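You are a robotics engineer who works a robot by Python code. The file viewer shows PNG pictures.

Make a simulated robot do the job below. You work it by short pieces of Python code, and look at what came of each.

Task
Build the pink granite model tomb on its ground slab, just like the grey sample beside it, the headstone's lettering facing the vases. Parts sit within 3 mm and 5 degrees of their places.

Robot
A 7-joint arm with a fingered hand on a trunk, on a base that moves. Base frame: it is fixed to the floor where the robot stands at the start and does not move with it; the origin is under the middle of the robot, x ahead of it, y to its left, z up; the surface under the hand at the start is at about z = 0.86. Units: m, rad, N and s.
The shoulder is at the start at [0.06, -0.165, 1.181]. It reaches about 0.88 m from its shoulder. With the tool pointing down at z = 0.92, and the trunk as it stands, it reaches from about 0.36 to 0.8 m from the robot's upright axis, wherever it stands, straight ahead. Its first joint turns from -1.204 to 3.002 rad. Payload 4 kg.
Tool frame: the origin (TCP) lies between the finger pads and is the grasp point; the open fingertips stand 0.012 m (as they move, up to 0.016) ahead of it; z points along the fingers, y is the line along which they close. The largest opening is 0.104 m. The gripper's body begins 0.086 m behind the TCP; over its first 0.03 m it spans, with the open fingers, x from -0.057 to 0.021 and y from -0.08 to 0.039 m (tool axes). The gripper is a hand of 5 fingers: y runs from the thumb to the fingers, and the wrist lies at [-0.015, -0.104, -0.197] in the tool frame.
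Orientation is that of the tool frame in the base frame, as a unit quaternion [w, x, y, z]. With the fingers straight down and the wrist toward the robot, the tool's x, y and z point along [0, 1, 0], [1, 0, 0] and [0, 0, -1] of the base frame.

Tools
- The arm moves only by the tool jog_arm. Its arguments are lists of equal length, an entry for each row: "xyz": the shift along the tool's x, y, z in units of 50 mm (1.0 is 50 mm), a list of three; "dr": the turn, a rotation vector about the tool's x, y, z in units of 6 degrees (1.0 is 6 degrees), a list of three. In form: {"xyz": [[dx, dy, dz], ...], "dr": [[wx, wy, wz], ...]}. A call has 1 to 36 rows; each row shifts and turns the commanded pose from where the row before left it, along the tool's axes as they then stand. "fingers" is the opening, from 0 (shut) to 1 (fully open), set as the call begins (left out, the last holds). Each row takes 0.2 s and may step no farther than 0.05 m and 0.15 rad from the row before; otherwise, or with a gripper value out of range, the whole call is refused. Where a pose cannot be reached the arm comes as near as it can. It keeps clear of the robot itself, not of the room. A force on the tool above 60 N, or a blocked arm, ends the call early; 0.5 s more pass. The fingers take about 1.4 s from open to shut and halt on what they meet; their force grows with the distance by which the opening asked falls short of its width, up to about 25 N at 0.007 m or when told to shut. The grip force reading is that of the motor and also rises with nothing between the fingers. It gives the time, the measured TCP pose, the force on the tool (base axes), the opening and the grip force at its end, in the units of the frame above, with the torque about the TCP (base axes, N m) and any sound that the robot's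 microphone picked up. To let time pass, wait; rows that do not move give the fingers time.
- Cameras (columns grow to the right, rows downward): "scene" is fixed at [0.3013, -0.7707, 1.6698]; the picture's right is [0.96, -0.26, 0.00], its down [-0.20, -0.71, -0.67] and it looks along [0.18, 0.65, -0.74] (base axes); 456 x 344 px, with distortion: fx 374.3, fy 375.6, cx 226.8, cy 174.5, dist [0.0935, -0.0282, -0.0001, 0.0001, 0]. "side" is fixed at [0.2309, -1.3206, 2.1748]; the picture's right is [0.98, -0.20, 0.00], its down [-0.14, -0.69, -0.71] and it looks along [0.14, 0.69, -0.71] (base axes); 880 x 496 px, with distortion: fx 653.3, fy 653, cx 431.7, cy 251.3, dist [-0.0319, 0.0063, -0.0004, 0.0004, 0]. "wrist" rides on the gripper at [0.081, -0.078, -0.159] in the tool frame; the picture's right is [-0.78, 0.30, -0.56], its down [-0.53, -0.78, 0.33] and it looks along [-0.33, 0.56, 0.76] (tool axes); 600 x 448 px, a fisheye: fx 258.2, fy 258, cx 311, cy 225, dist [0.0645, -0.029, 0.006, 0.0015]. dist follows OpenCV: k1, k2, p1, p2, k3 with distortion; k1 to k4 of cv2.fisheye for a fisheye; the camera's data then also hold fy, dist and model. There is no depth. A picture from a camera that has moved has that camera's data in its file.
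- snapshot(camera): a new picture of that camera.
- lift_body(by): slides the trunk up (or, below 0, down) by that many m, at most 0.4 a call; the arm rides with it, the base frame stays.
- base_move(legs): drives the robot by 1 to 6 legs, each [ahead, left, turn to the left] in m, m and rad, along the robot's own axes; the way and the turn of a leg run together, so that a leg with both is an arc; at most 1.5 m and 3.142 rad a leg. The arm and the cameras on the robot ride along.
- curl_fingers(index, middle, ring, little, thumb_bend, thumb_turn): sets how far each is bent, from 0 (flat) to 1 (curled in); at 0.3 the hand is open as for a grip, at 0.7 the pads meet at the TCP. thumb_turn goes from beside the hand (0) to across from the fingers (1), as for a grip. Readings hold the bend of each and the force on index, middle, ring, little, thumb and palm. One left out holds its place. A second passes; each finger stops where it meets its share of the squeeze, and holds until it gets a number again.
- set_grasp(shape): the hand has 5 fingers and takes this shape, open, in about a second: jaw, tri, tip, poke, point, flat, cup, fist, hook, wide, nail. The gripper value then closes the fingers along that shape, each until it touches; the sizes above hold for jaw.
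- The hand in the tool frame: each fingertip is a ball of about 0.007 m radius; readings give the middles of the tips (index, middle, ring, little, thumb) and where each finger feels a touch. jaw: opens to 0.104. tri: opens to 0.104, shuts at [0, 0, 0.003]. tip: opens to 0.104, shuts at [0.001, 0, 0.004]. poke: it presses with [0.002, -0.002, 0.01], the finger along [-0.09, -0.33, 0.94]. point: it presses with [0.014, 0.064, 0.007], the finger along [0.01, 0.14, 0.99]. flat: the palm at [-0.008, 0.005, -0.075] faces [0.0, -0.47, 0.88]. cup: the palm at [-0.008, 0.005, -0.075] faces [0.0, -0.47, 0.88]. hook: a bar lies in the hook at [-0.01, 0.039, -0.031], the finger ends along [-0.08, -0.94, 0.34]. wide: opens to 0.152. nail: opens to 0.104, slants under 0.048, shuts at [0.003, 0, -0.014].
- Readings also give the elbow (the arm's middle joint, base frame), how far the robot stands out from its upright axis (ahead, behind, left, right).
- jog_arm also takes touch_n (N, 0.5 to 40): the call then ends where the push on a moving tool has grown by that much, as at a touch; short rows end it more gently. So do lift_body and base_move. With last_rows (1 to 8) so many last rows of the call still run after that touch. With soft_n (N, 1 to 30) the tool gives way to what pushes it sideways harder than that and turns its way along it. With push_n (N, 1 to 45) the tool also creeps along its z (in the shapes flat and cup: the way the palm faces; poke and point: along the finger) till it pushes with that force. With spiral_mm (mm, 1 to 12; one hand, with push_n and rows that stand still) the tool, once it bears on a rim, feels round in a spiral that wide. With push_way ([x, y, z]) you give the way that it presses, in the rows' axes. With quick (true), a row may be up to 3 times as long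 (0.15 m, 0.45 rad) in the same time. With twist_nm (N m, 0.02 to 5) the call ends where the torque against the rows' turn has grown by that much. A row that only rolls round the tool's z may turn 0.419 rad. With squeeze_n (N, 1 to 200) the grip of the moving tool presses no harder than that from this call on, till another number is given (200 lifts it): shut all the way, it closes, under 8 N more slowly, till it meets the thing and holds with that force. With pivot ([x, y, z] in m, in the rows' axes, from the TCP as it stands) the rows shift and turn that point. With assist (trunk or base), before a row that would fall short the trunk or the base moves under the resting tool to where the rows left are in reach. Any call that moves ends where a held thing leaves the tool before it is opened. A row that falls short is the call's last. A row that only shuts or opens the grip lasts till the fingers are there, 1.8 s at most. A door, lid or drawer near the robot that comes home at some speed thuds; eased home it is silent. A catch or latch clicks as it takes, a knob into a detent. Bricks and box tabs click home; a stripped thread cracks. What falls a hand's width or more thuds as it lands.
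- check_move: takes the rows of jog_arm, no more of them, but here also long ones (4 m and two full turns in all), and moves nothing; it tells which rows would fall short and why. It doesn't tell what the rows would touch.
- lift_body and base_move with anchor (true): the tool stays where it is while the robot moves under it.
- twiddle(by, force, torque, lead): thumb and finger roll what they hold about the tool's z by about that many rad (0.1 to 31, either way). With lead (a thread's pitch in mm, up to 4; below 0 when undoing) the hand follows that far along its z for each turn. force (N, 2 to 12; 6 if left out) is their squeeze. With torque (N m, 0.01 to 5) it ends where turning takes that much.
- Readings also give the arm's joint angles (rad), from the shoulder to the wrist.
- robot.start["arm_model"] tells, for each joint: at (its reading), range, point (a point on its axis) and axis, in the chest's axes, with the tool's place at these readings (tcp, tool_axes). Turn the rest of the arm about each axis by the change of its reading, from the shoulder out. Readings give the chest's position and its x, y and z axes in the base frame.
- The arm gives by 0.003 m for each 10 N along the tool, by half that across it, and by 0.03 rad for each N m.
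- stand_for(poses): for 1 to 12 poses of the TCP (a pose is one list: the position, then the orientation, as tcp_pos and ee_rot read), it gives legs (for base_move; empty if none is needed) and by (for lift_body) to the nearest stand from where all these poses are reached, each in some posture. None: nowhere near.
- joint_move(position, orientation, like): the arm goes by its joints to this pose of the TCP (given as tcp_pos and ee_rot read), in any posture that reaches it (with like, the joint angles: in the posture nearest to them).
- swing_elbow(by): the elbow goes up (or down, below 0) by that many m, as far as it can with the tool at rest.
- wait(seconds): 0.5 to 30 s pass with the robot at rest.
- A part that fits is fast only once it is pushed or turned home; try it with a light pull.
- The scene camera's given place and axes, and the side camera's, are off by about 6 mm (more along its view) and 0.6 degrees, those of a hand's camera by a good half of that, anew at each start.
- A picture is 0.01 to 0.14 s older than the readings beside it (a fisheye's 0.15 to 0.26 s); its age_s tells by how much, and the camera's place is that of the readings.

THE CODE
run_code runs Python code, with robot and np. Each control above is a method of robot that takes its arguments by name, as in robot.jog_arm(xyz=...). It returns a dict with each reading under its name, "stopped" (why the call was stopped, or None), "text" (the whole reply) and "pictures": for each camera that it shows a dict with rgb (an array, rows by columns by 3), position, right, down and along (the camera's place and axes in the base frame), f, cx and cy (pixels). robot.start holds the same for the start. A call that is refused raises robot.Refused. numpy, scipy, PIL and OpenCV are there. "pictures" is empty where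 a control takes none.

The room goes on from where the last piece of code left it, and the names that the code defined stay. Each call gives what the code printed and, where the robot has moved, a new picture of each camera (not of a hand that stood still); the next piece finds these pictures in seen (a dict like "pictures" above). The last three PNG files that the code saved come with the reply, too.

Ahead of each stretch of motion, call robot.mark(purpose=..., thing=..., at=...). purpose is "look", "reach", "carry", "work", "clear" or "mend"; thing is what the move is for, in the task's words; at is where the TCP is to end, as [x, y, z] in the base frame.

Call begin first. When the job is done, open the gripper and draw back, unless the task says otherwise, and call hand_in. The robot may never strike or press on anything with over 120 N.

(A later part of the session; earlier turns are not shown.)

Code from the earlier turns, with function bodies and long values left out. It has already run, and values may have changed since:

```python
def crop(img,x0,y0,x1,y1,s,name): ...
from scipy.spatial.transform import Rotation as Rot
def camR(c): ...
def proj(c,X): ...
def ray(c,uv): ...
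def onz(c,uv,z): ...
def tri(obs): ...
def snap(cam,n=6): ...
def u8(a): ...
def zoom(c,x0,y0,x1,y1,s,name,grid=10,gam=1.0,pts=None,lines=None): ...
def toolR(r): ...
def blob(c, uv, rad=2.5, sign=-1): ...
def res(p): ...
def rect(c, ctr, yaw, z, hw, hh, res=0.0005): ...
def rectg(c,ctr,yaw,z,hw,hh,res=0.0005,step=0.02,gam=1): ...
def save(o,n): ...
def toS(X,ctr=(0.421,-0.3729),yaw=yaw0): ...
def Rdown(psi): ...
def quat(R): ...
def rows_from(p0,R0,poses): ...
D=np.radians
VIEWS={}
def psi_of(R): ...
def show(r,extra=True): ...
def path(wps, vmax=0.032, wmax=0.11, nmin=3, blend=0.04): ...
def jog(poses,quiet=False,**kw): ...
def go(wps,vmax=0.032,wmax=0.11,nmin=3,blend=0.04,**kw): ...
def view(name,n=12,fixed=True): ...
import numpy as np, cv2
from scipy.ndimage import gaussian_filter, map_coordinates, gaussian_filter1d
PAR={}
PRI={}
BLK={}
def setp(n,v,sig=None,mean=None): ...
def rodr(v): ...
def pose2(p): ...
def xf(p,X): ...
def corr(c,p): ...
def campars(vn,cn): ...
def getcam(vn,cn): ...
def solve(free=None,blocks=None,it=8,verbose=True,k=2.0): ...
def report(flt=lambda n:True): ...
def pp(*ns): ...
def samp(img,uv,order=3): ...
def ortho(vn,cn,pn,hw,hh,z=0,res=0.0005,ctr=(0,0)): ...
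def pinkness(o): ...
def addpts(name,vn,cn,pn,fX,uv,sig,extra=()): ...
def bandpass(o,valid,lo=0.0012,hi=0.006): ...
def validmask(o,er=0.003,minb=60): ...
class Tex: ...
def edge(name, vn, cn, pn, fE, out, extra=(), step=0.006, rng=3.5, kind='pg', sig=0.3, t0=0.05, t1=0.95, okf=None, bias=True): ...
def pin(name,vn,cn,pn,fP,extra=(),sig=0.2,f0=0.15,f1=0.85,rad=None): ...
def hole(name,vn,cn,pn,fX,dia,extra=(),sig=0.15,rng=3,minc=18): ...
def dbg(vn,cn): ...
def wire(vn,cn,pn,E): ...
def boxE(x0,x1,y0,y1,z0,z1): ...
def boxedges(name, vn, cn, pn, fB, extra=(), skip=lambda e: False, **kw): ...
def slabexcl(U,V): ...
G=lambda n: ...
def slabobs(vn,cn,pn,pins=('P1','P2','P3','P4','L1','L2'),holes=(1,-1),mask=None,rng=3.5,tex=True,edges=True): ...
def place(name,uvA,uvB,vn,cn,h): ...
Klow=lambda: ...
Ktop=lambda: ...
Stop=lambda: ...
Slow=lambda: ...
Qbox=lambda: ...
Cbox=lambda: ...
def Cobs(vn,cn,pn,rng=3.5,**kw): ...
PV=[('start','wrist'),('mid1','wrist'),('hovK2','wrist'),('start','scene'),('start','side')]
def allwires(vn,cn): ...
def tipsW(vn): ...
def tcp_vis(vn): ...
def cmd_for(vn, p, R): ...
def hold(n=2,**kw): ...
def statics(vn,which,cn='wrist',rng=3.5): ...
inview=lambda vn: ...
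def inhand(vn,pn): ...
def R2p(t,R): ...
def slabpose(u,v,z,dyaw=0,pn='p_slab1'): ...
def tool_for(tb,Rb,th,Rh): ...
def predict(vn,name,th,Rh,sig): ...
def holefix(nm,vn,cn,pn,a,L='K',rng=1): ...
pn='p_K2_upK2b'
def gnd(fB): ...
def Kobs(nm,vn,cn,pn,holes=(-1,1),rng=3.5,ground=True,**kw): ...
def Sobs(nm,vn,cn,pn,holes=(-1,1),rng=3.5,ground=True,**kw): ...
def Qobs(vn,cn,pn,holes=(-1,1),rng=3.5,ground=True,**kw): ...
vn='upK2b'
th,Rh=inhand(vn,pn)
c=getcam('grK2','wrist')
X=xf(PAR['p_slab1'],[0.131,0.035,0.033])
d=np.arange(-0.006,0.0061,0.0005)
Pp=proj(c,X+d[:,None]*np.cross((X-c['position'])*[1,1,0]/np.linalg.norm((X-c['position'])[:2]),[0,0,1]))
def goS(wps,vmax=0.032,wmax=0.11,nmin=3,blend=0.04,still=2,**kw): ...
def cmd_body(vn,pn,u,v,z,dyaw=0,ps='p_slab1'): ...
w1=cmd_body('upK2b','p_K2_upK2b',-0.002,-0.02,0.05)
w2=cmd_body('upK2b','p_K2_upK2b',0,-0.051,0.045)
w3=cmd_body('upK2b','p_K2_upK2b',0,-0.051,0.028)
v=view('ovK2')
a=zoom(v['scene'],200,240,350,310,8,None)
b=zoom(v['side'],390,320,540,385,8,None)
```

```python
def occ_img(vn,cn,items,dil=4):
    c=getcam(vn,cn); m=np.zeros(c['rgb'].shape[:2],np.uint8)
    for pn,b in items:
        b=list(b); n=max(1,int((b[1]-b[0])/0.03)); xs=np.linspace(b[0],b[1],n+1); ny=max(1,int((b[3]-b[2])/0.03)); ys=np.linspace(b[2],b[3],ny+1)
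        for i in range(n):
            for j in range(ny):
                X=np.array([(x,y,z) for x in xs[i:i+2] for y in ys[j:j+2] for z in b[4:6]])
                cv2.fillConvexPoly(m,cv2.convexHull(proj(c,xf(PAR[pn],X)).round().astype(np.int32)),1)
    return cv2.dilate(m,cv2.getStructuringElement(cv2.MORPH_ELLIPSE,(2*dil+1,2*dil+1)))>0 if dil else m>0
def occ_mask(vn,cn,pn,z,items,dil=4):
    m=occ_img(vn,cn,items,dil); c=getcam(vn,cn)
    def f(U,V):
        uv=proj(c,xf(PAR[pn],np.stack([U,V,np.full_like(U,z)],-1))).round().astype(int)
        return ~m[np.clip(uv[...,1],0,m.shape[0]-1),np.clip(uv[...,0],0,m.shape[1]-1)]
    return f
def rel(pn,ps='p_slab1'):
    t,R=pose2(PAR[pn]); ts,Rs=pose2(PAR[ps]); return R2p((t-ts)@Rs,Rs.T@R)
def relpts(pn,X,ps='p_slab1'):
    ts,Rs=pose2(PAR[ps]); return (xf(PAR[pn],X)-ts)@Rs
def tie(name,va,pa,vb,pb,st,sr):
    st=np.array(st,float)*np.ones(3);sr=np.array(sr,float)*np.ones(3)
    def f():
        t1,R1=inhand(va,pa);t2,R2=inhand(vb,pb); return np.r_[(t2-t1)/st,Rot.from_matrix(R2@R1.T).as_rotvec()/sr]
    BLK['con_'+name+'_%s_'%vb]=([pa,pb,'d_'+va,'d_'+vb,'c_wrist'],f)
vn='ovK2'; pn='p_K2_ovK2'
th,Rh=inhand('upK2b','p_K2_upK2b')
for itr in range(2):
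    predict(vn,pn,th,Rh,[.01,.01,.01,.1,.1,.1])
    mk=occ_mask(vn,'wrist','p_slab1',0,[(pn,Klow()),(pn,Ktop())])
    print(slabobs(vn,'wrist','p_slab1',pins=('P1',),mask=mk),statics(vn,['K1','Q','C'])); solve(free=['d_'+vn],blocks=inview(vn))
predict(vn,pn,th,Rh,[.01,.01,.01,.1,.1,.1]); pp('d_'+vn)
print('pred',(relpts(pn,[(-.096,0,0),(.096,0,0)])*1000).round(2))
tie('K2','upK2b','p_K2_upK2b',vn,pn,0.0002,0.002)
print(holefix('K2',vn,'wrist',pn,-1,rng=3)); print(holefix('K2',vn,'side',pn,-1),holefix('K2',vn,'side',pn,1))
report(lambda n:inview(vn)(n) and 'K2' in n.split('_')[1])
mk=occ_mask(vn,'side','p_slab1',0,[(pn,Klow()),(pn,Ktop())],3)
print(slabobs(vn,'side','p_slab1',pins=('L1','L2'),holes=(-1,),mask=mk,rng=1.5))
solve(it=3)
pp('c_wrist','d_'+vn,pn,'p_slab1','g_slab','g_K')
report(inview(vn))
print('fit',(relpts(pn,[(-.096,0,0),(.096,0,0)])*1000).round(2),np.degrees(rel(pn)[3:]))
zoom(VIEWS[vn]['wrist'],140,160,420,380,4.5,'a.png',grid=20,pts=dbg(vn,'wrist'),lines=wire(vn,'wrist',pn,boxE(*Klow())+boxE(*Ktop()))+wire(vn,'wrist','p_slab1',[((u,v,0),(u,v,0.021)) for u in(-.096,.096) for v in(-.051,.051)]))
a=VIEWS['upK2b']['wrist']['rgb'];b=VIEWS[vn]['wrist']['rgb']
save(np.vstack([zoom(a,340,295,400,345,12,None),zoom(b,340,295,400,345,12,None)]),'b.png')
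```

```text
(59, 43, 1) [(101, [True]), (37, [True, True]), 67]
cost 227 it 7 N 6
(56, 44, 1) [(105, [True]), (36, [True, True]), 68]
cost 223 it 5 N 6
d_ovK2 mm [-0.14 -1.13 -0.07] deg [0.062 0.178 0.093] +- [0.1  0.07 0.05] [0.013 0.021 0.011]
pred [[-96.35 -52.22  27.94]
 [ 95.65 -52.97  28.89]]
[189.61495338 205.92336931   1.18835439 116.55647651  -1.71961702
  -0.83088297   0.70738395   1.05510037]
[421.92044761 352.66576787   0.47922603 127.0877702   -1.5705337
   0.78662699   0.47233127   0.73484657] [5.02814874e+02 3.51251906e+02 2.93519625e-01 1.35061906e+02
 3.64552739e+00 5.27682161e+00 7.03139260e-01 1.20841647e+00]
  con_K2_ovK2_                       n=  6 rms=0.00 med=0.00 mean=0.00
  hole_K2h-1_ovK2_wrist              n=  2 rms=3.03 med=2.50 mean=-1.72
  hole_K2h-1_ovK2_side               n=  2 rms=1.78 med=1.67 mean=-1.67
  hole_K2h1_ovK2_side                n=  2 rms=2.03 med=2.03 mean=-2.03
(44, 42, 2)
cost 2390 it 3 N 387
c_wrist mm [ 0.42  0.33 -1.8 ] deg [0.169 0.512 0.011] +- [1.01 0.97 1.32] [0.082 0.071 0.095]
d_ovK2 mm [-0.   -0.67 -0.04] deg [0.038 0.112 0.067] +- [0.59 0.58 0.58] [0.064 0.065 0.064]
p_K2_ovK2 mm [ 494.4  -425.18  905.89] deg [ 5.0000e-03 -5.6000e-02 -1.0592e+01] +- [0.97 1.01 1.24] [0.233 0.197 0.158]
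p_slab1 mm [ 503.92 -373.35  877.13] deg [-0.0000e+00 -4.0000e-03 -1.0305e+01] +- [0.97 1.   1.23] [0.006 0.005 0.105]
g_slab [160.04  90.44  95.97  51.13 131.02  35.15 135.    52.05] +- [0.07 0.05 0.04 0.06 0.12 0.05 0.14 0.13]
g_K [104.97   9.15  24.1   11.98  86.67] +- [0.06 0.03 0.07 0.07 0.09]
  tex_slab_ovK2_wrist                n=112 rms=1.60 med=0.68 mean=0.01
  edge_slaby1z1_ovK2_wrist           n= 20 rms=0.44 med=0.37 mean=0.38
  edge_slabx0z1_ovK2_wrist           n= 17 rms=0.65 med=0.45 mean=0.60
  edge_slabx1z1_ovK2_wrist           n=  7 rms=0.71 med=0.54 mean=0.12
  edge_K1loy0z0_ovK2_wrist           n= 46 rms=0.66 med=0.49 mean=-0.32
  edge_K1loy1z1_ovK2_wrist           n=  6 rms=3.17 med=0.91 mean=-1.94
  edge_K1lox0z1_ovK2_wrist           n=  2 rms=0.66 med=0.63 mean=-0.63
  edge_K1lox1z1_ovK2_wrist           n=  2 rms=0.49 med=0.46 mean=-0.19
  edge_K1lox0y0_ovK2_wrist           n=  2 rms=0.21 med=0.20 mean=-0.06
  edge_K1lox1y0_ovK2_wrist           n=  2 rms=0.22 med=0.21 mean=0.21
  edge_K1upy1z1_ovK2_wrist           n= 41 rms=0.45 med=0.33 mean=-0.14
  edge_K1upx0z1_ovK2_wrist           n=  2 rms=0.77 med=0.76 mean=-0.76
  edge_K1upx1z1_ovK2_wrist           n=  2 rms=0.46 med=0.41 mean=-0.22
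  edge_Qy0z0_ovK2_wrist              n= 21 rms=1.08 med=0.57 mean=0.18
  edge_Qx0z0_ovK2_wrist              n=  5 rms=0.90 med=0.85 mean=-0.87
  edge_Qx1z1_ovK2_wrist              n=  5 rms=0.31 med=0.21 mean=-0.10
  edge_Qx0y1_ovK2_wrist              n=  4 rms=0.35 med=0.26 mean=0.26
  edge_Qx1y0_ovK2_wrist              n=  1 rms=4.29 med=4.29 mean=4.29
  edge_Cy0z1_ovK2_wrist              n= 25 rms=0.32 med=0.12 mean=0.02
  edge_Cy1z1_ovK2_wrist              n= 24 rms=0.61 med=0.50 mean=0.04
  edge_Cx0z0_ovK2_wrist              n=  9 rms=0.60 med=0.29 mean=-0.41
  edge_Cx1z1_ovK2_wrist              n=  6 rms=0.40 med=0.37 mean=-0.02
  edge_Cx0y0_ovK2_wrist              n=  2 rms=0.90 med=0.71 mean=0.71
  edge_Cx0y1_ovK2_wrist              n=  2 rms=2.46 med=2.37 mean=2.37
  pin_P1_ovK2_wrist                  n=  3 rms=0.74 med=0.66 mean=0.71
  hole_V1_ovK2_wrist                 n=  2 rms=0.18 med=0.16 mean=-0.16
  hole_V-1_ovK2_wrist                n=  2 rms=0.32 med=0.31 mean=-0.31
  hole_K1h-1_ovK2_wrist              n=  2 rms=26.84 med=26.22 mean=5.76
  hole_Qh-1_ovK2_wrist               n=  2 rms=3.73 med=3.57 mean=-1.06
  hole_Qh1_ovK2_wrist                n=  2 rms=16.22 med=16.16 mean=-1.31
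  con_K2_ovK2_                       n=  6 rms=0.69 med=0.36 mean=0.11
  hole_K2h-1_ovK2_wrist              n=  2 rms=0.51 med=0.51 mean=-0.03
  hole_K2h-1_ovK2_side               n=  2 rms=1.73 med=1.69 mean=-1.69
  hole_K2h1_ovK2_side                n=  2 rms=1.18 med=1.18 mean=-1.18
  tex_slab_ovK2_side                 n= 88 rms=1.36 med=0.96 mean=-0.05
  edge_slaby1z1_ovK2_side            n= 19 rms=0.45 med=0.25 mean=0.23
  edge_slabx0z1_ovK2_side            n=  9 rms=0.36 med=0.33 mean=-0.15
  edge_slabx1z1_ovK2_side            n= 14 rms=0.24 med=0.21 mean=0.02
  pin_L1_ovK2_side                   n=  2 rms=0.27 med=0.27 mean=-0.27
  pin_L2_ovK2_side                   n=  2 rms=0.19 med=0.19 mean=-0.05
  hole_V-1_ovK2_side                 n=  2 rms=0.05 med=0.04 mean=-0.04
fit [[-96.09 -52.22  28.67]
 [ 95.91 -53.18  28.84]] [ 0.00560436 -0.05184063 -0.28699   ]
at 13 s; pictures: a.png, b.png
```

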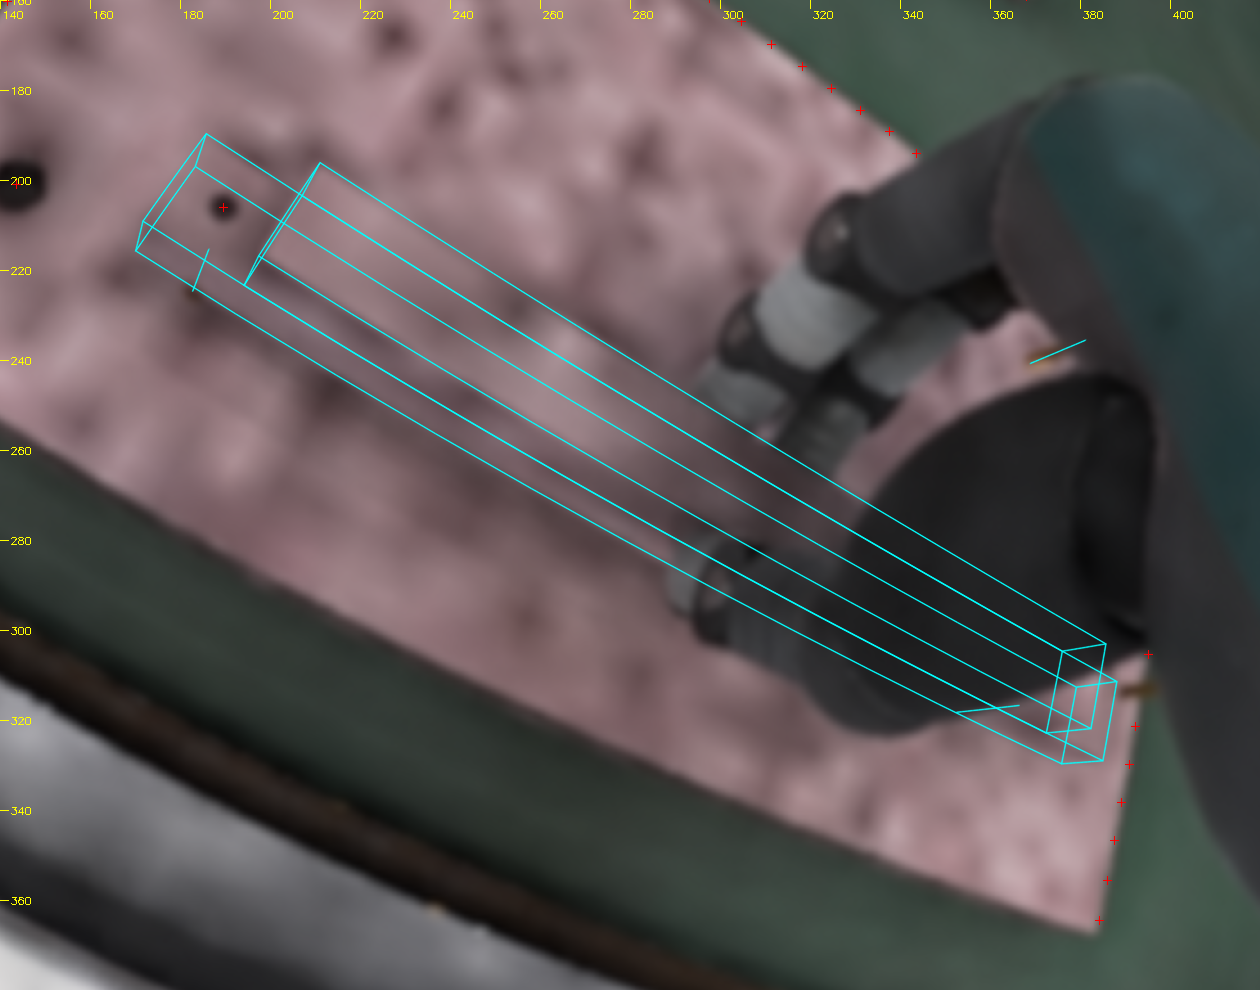

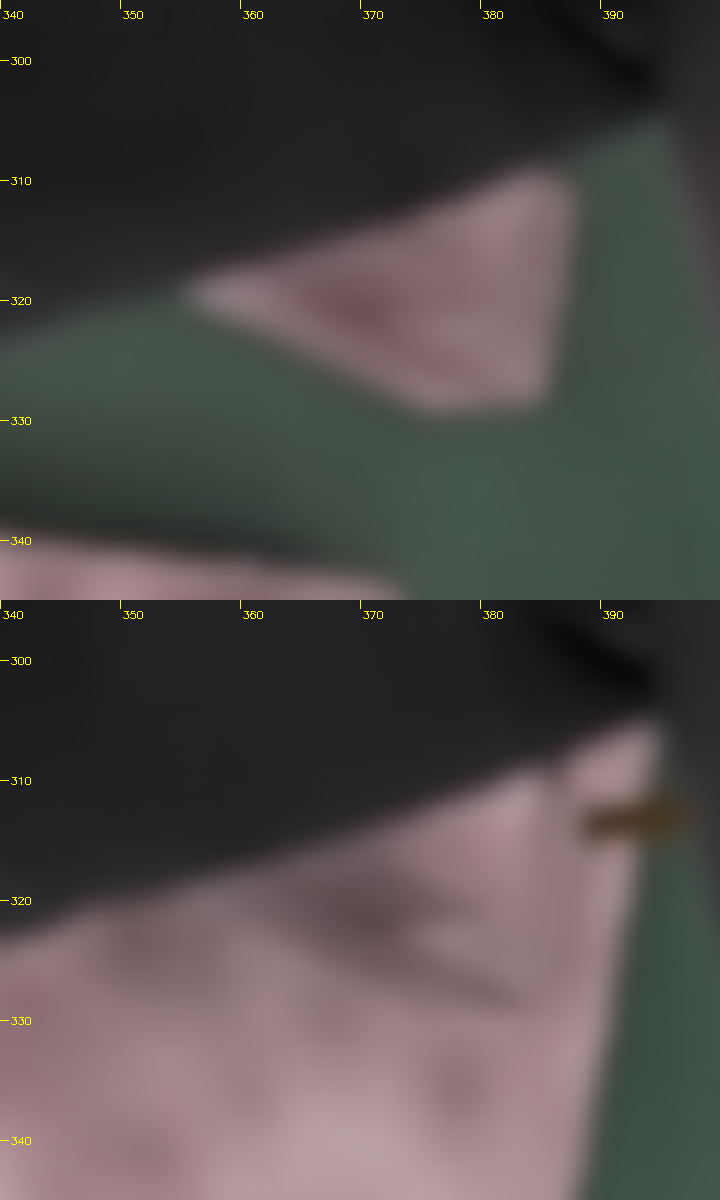

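```python
for k in ['hole_K1h-1_ovK2_wrist','hole_Qh1_ovK2_wrist','hole_Qh-1_ovK2_wrist']: BLK.pop(k)
w=cmd_body('ovK2','p_K2_ovK2',0,-0.0511,0.0245)
r=goS([w],vmax=0.004)
v=view('ovK2b',16)
def reg_held(vn,pn,vprev,pprev,boxes,pins,stat,placed=(),ps='p_slab1'):
    th,Rh=inhand(vprev,pprev); getcam(vn,'wrist'); 
    for itr in range(2):
        predict(vn,pn,th,Rh,[.01,.01,.01,.1,.1,.1])
        mk=occ_mask(vn,'wrist',ps,0,[(pn,b()) for b in boxes]+list(placed))
        o=slabobs(vn,'wrist',ps,pins=pins,mask=mk); statics(vn,stat)
        for k in [k for k in BLK if inview(vn)(k) and k.startswith(('hole_K1','hole_Q')) and 'K1' in stat+['K1']]: BLK.pop(k)
        solve(free=['d_'+vn],blocks=lambda n:inview(vn)(n) and not n.startswith('con'),verbose=False)
    print(o); predict(vn,pn,th,Rh,[.01,.01,.01,.1,.1,.1]); pp('d_'+vn)
vn='ovK2b'; pn='p_K2_ovK2b'
reg_held(vn,pn,'ovK2','p_K2_ovK2',[Klow,Ktop],('P1',),['K1','Q','C'])
print('pred',(relpts(pn,[(-.096,0,0),(.096,0,0)])*1000).round(2))
tie('K2','ovK2','p_K2_ovK2',vn,pn,0.0001,0.001)
print(holefix('K2',vn,'wrist',pn,-1,rng=3)[:2]); print(holefix('K2',vn,'side',pn,-1)[:2],holefix('K2',vn,'side',pn,1)[:2])
report(lambda n:inview(vn)(n) and 'K2' in n.split('_')[1])
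solve(free=['d_'+vn,pn],blocks=inview(vn))
print('fit',(relpts(pn,[(-.096,0,0),(.096,0,0)])*1000).round(2),np.degrees(rel(pn)[3:]))
pinsE=[((u,v,0),(u,v,0.021)) for u in(-.096,.096) for v in(-.051,.051)]
zoom(VIEWS[vn]['wrist'],140,160,420,380,4.5,'a.png',grid=20,pts=dbg(vn,'wrist'),lines=wire(vn,'wrist',pn,boxE(*Klow())+boxE(*Ktop()))+wire(vn,'wrist','p_slab1',pinsE))
zoom(VIEWS[vn]['side'],410,340,520,370,12,'b.png',pts=proj(getcam(vn,'side'),xf(PAR[pn],[(-.096,0,.012),(.096,0,.012)])))
```

```text
t 14.5 stopped None tcp [0.4967, -0.4243, 0.9196] psi 79.22 zaxis [-1.410e-02 -7.000e-04 -9.999e-01] | err mm [1.7 0.8 1.1] deg [-0.   -0.06 -0.1 ]
  F [-0.5, 0.3, -2.1] T [0.01, 0.0, -0.03] w 0.0113 gf 19.5 ff [10.7, 8.6, 0.0, 0.0, 19.4, 0.1]
   mean force: [-0.18, -0.46, -2.4]
   fingertips: [[0.009, 0.013, 0.0044], [-0.0085, 0.0133, 0.0038], [-0.0248, -0.0035, -0.0664], [-0.0367, -0.0051, -0.071], [0.0003, -0.0146, 0.0033]]
   touch: [[0.0097, 0.0089, 0.0037], [-0.0084, 0.0098, 0.0034], -, -, [0.0005, -0.0084, 0.004]]
   joint angles: [1.101, 1.251, -1.103, 1.208, 2.068, -1.485, -1.496]
   elbow: [0.1753, -0.4832, 1.1336]
   joints allow a turn about the tool's z of: [4.189, -1.571]
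   chest position: [0.0024, -0.0048, 1.1819]
ovK2b cam in tool [ 0.0809 -0.0781 -0.1594]
(62, 43, 1)
d_ovK2b mm [-1.06  0.81 -1.78] deg [ 0.049  0.211 -0.071] +- [0.1  0.07 0.05] [0.013 0.02  0.011]
pred [[-95.08 -51.93  23.92]
 [ 96.92 -51.35  24.03]]
[189.61401987 205.94492861]
[422.3175811  353.58712747] [502.87151237 351.5418702 ]
  con_K2_ovK2b_                      n=  6 rms=0.00 med=0.00 mean=0.00
  hole_K2h-1_ovK2b_wrist             n=  2 rms=0.45 med=0.44 mean=-0.10
  hole_K2h-1_ovK2b_side              n=  2 rms=0.96 med=0.96 mean=-0.96
  hole_K2h1_ovK2b_side               n=  2 rms=0.51 med=0.44 mean=0.25
cost 222 it 2 N 12
fit [[-95.05 -51.9   23.92]
 [ 96.95 -51.33  24.04]] [ 0.00259811 -0.03627663  0.17195962]
at 15 s; pictures: scene, wrist, side, a.png, b.png
```

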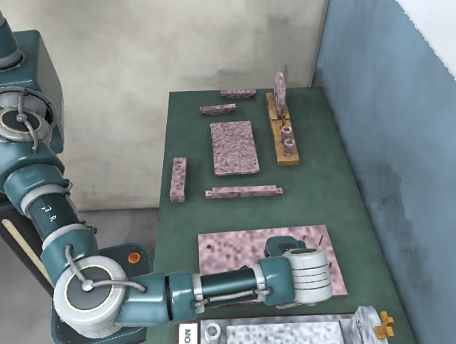

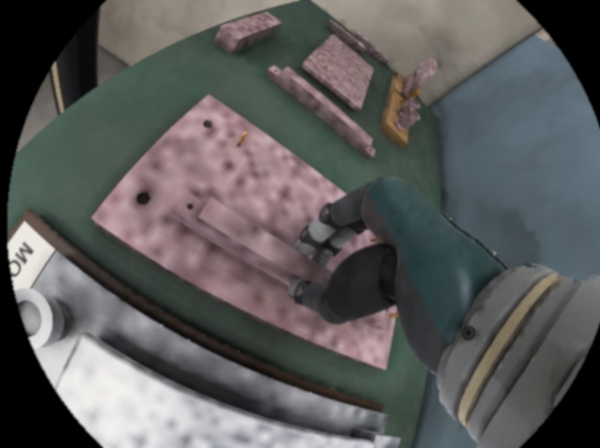

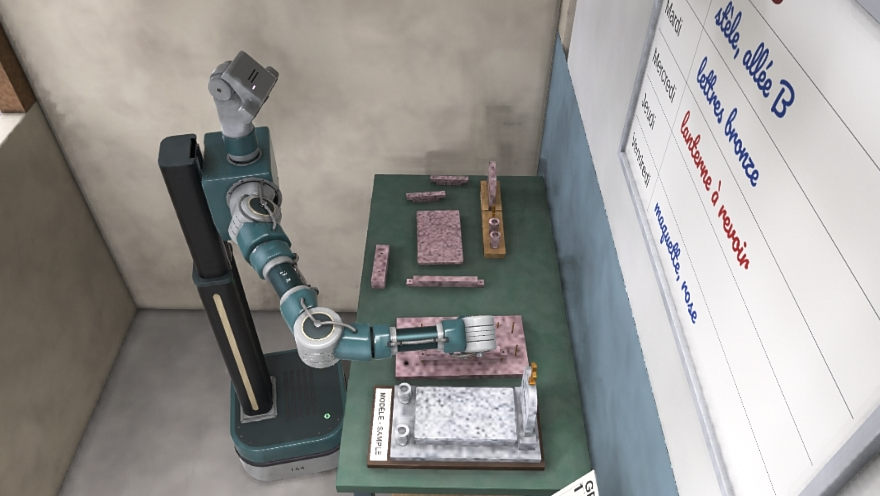

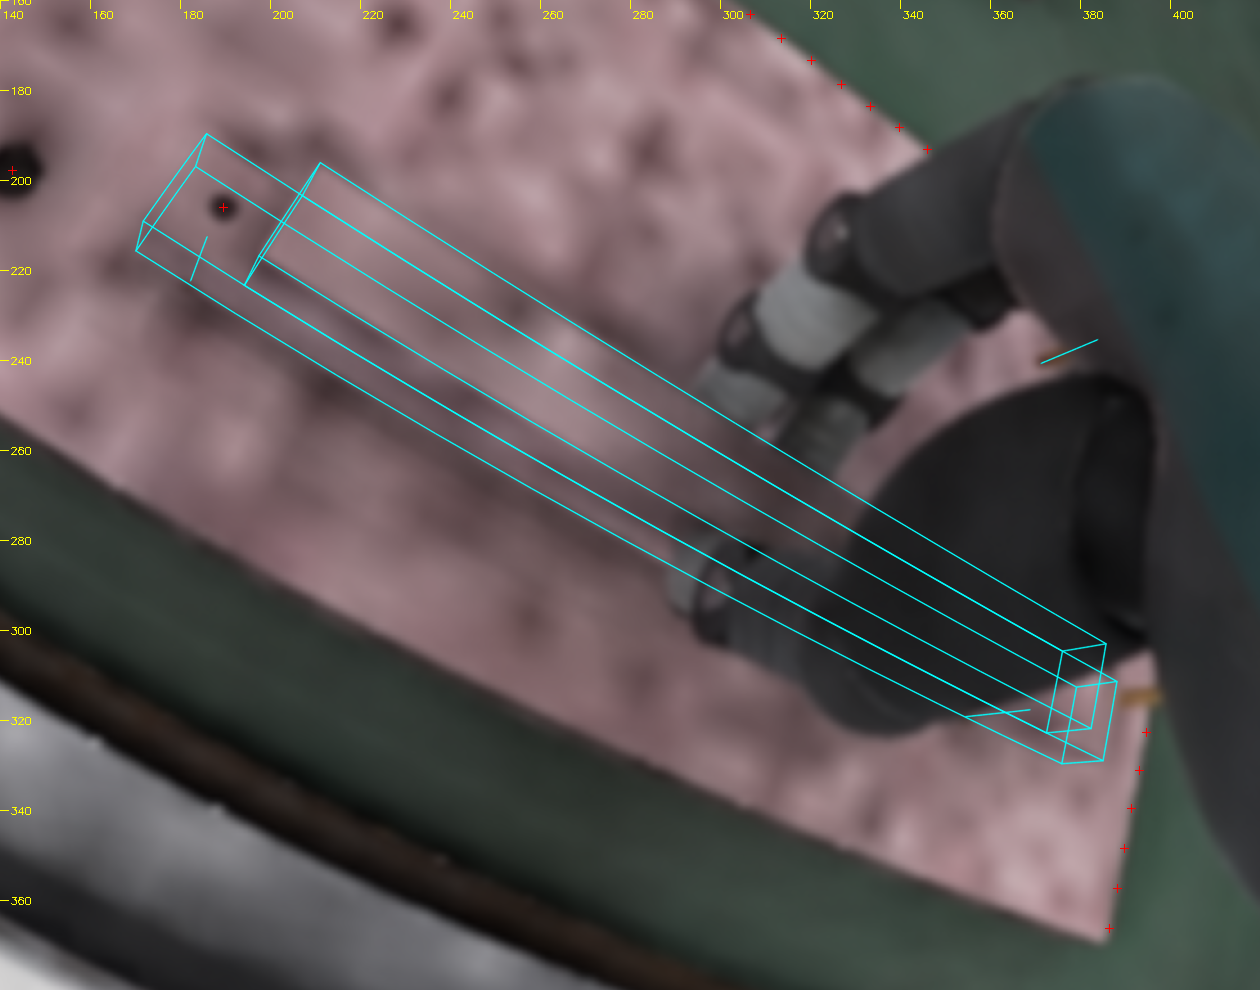

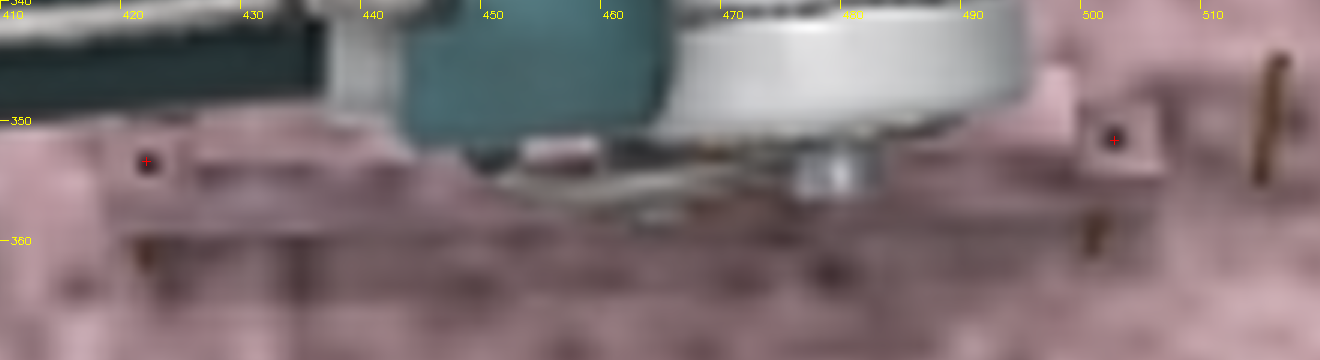

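```python
w=cmd_body('ovK2b','p_K2_ovK2b',0,-0.0511,0.0228)
r=goS([w],vmax=0.004,nmin=2)
v=view('ovK2c',16)
vn='ovK2c'; pn='p_K2_ovK2c'
reg_held(vn,pn,'ovK2b','p_K2_ovK2b',[Klow,Ktop],('P1',),['K1','Q','C'])
tie('K2','ovK2b','p_K2_ovK2b',vn,pn,0.0001,0.001)
print(holefix('K2',vn,'wrist',pn,-1,rng=3)[:2]); print(holefix('K2',vn,'side',pn,-1)[:2],holefix('K2',vn,'side',pn,1)[:2])
solve(free=['d_'+vn,pn],blocks=inview(vn))
report(lambda n:inview(vn)(n) and 'K2' in n.split('_')[1])
print('fit',(relpts(pn,[(-.096,0,0),(.096,0,0)])*1000).round(2),np.degrees(rel(pn)[3:]))
```

```text
t 15.6 stopped None tcp [0.494, -0.4258, 0.9182] psi 79.22 zaxis [-1.410e-02 -7.000e-04 -9.999e-01] | err mm [-0.2 -1.3  0.8] deg [-0.01 -0.1   0.07]
  F [-1.4, -0.3, -1.2] T [0.01, 0.02, -0.02] w 0.0116 gf 19.8 ff [11.5, 7.9, 0.0, 0.0, 19.2, 0.0]
   mean force: [0.13, 0.22, -1.94]
   fingertips: [[0.0077, 0.0125, 0.0039], [-0.0085, 0.0133, 0.0038], [-0.0248, -0.0035, -0.0664], [-0.0367, -0.0051, -0.071], [0.0008, -0.0141, 0.0035]]
   touch: [[0.0081, 0.0093, 0.004], [-0.0089, 0.0083, 0.0032], -, -, [0.0005, -0.0085, 0.0028]]
   joint angles: [1.096, 1.253, -1.103, 1.213, 2.07, -1.482, -1.496]
   elbow: [0.1724, -0.4792, 1.1364]
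   joints allow a turn about the tool's z of: [4.189, -1.571]
   chest position: [0.0023, -0.0047, 1.1819]
ovK2c cam in tool [ 0.0791 -0.0767 -0.1587]
(62, 43, 1)
d_ovK2c mm [-0.43 -0.18 -1.4 ] deg [ 0.019  0.098 -0.038] +- [0.1  0.07 0.05] [0.013 0.02  0.011]
Traceback (most recent call last):
  File "code25", line 8, in <module>
    print(holefix('K2',vn,'wrist',pn,-1,rng=3)[:2]); print(holefix('K2',vn,'side',pn,-1)[:2],holefix('K2',vn,'side',pn,1)[:2])
          ~~~~~~~~~~~~~~~~~~~~~~~~~~~~~~~~~~~~^^^^
TypeError: 'NoneType' object is not subscriptable
at 16 s; pictures: scene, wrist, side
```

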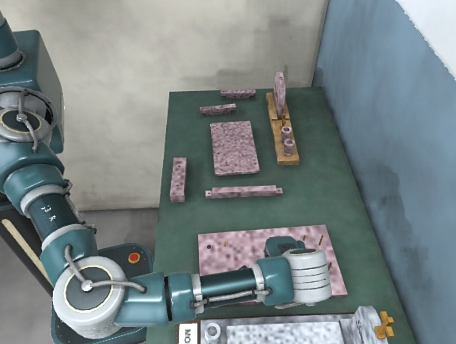

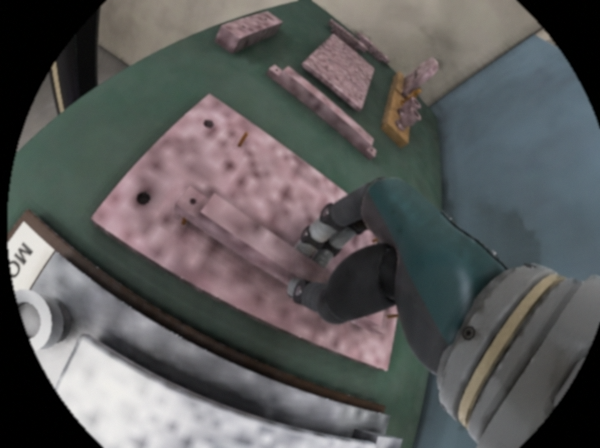

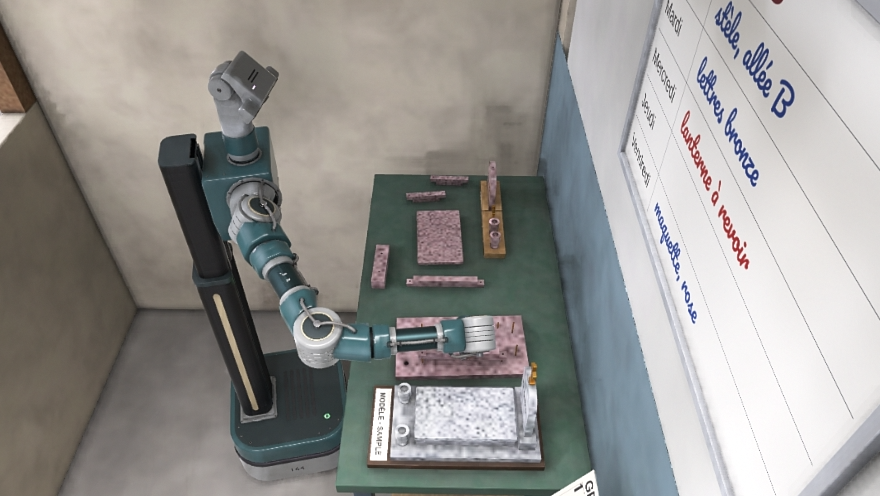

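```python
a=VIEWS['ovK2b'];b=VIEWS['ovK2c']
save(np.vstack([zoom(q['wrist'],150,170,410,345,4,None,grid=20) for q in(a,b)]),'a.png')
save(np.vstack([zoom(q['side'],410,340,520,370,12,None) for q in(VIEWS['ovK2'],a,b)]),'b.png')
save(np.vstack([np.hstack([zoom(q['wrist'],160,180,220,235,10,None),zoom(q['wrist'],345,290,405,345,10,None)]) for q in(a,b)]),'c.png')
```

```text
at 16 s; pictures: a.png, b.png, c.png
```

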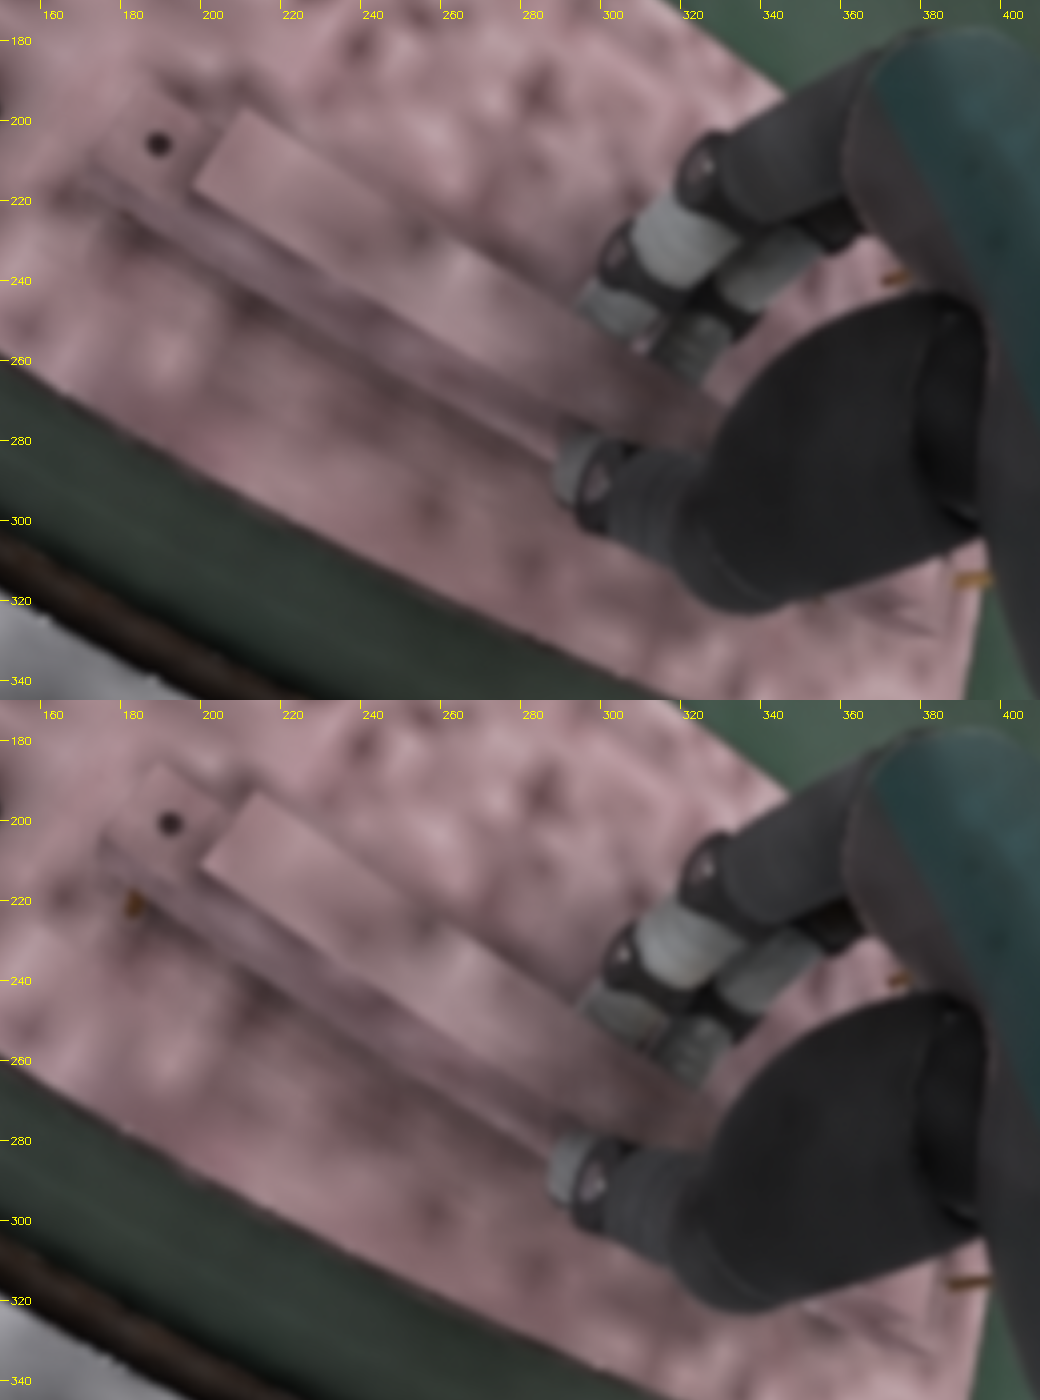

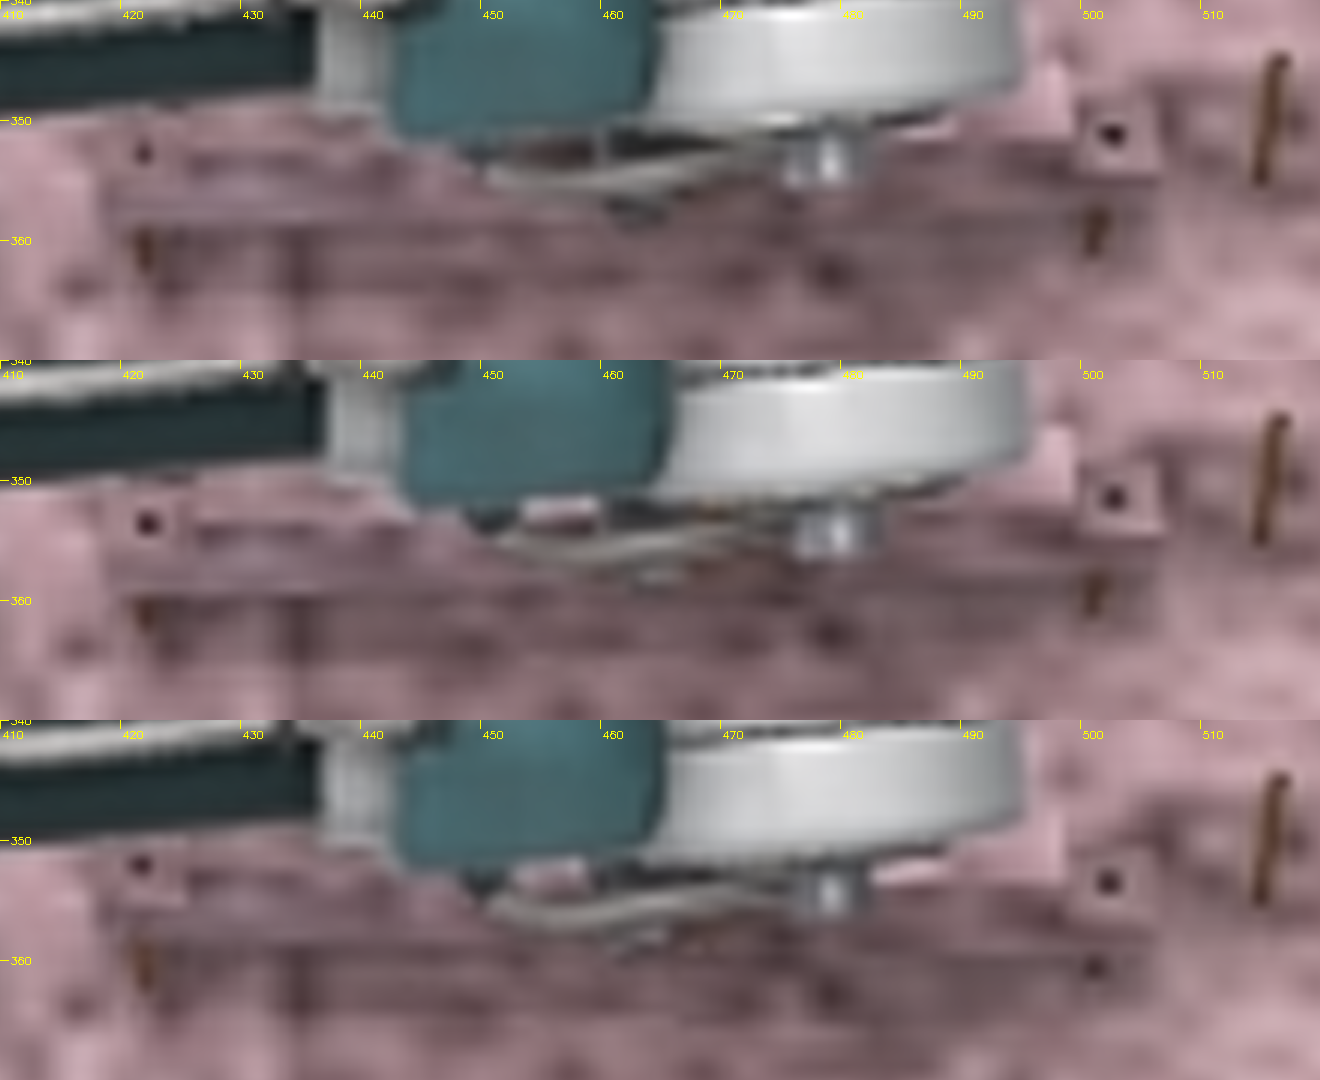

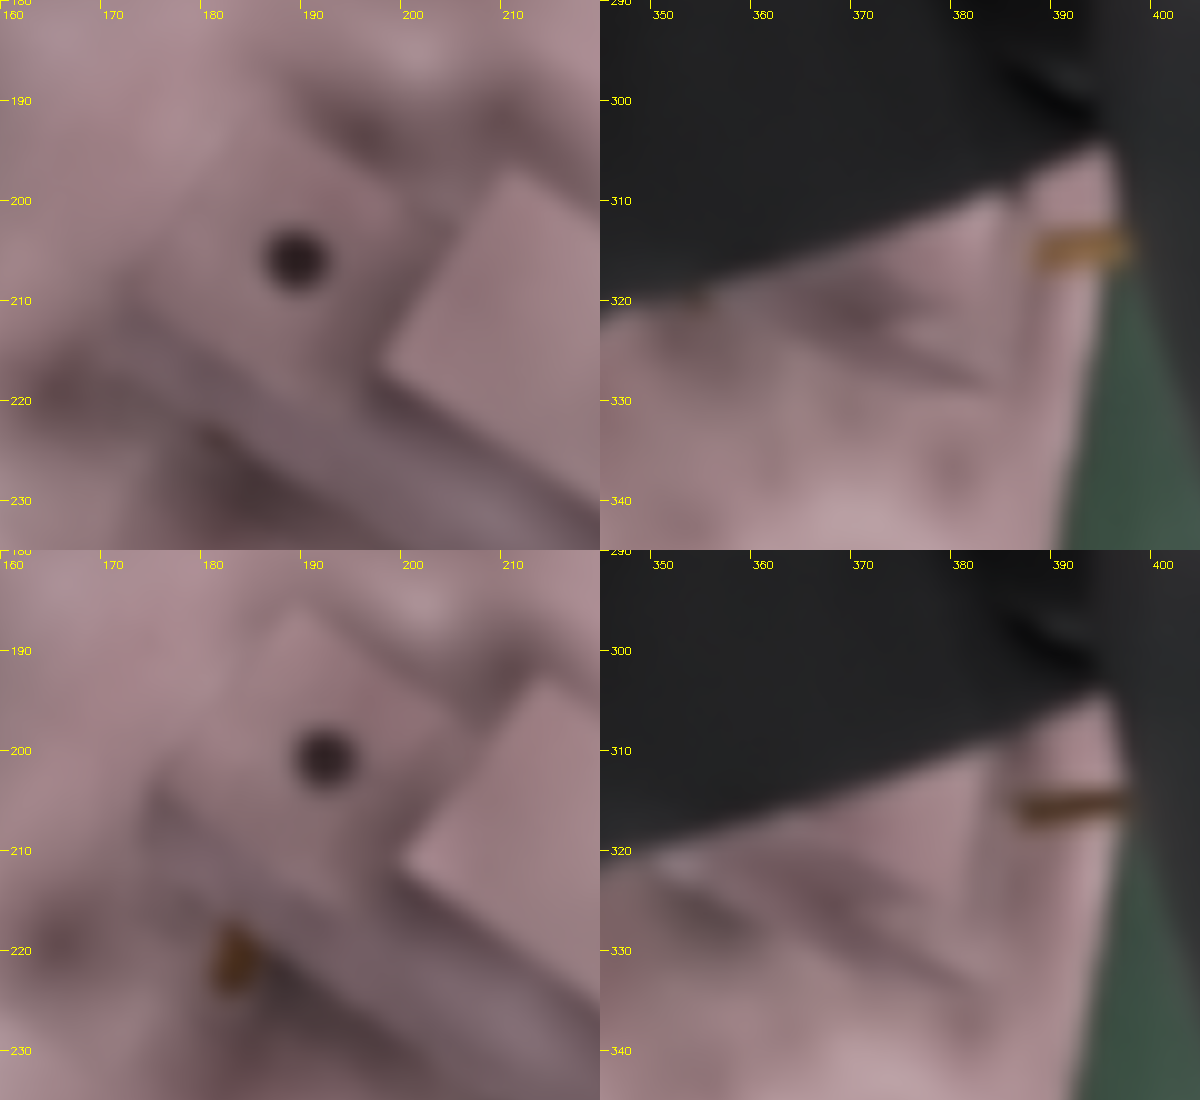

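```python
vn='ovK2c'; pn='p_K2_ovK2c'
for k in [k for k in BLK if k.startswith('con_K2_ovK2c')]: BLK.pop(k)
PAR[pn][5]-=D(2.6); PRI[pn]=(PAR[pn].copy(),np.array([.001,.001,.001,.005,.03,.05]))
def Kin(vn,pn,rng=2.5,sig=0.4):
    g=G('K'); n=[]
    n.append(edge('K2in1',vn,'wrist',pn,lambda:[(-.084,-.009,.024),(-.02,-.009,.024)],(0,-1,0),kind='dark',rng=rng,sig=sig,step=0.004,bias=False))
    n.append(edge('K2in2',vn,'wrist',pn,lambda:[(-.0867,-.007,.024),(-.0867,.007,.024)],(-1,0,0),kind='dark',rng=rng,sig=sig,step=0.003,bias=False))
    return n
for itr in range(2):
    print(holefix('K2',vn,'wrist',pn,-1,rng=3)[:2],holefix('K2',vn,'side',pn,-1)[:2],holefix('K2',vn,'side',pn,1)[:2],Kin(vn,pn))
    solve(free=[pn],blocks=inview(vn))
report(lambda n:inview(vn)(n) and 'K2' in n.split('_')[1]); pp(pn)
print('fit',(relpts(pn,[(-.096,0,0),(0,0,0),(.096,0,0)])*1000).round(2),np.degrees(rel(pn)[3:]))
print(inhand(vn,pn)[0]*1000,inhand('ovK2b','p_K2_ovK2b')[0]*1000)
zoom(VIEWS[vn]['wrist'],150,170,410,345,5,'a.png',grid=20,pts=dbg(vn,'wrist'),lines=wire(vn,'wrist',pn,boxE(*Klow())+boxE(*Ktop()))+wire(vn,'wrist','p_slab1',pinsE))
# pin heights
for q in [('hovK2',0.096,0.051),('grK2',0.096,0.051),('upK2b',0.096,0.051),('ovK2',-0.096,0.051),('ovK2b',-0.096,0.051),('grK2',0.131,0.035),('upK2b',0.131,0.035)]:
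    c=getcam(q[0],'wrist'); zz=np.arange(-0.008,0.052,0.0005); p=samp(c['rgb'],proj(c,xf(PAR['p_slab1'],np.c_[zz*0+q[1],zz*0+q[2],zz]))); o=(p[:,1]-p[:,2])
    g=gaussian_filter1d(o,2,order=1); print(q,'start %.1f end %.1f'%(zz[:30][g[:30].argmax()]*1000,zz[30:][g[30:].argmin()]*1000))
```

```text
[192.5146243  200.84030077] [421.70711623 352.11310759] [502.4044352  353.54859331] [14, 4]
cost 12 it 8 N 6
[192.51167418 200.84567288] [421.70751629 352.11283364] [502.41147266 353.55679366] [14, 4]
cost 12 it 3 N 6
  edge_K2in1_ovK2c_wrist             n= 14 rms=1.15 med=0.43 mean=-0.37
  edge_K2in2_ovK2c_wrist             n=  4 rms=0.63 med=0.47 mean=0.44
  hole_K2h-1_ovK2c_wrist             n=  2 rms=0.42 med=0.30 mean=0.30
  hole_K2h-1_ovK2c_side              n=  2 rms=0.48 med=0.47 mean=0.06
  hole_K2h1_ovK2c_side               n=  2 rms=1.33 med=1.19 mean=1.19
p_K2_ovK2c mm [ 494.58 -423.89  899.32] deg [  0.141   0.57  -12.814] +- [0.1  0.41 0.69] [0.256 0.467 0.287]
fit [[-96.04 -47.2   23.15]
 [ -0.14 -51.4   22.19]
 [ 95.76 -55.6   21.23]] [ 0.1413902   0.57397212 -2.50791307]
[ 0.41498073  0.99078668 19.58867538] [-0.03602738  1.45442493 19.63237872]
('hovK2', 0.096, 0.051) start -0.5 end 22.0
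('grK2', 0.096, 0.051) start -1.0 end 22.0
('upK2b', 0.096, 0.051) start -0.5 end 22.5
('ovK2', -0.096, 0.051) start 0.0 end 22.0
('ovK2b', -0.096, 0.051) start 1.0 end 22.5
('grK2', 0.131, 0.035) start -0.5 end 42.0
('upK2b', 0.131, 0.035) start 0.0 end 42.0
at 16 s; pictures: a.png
```

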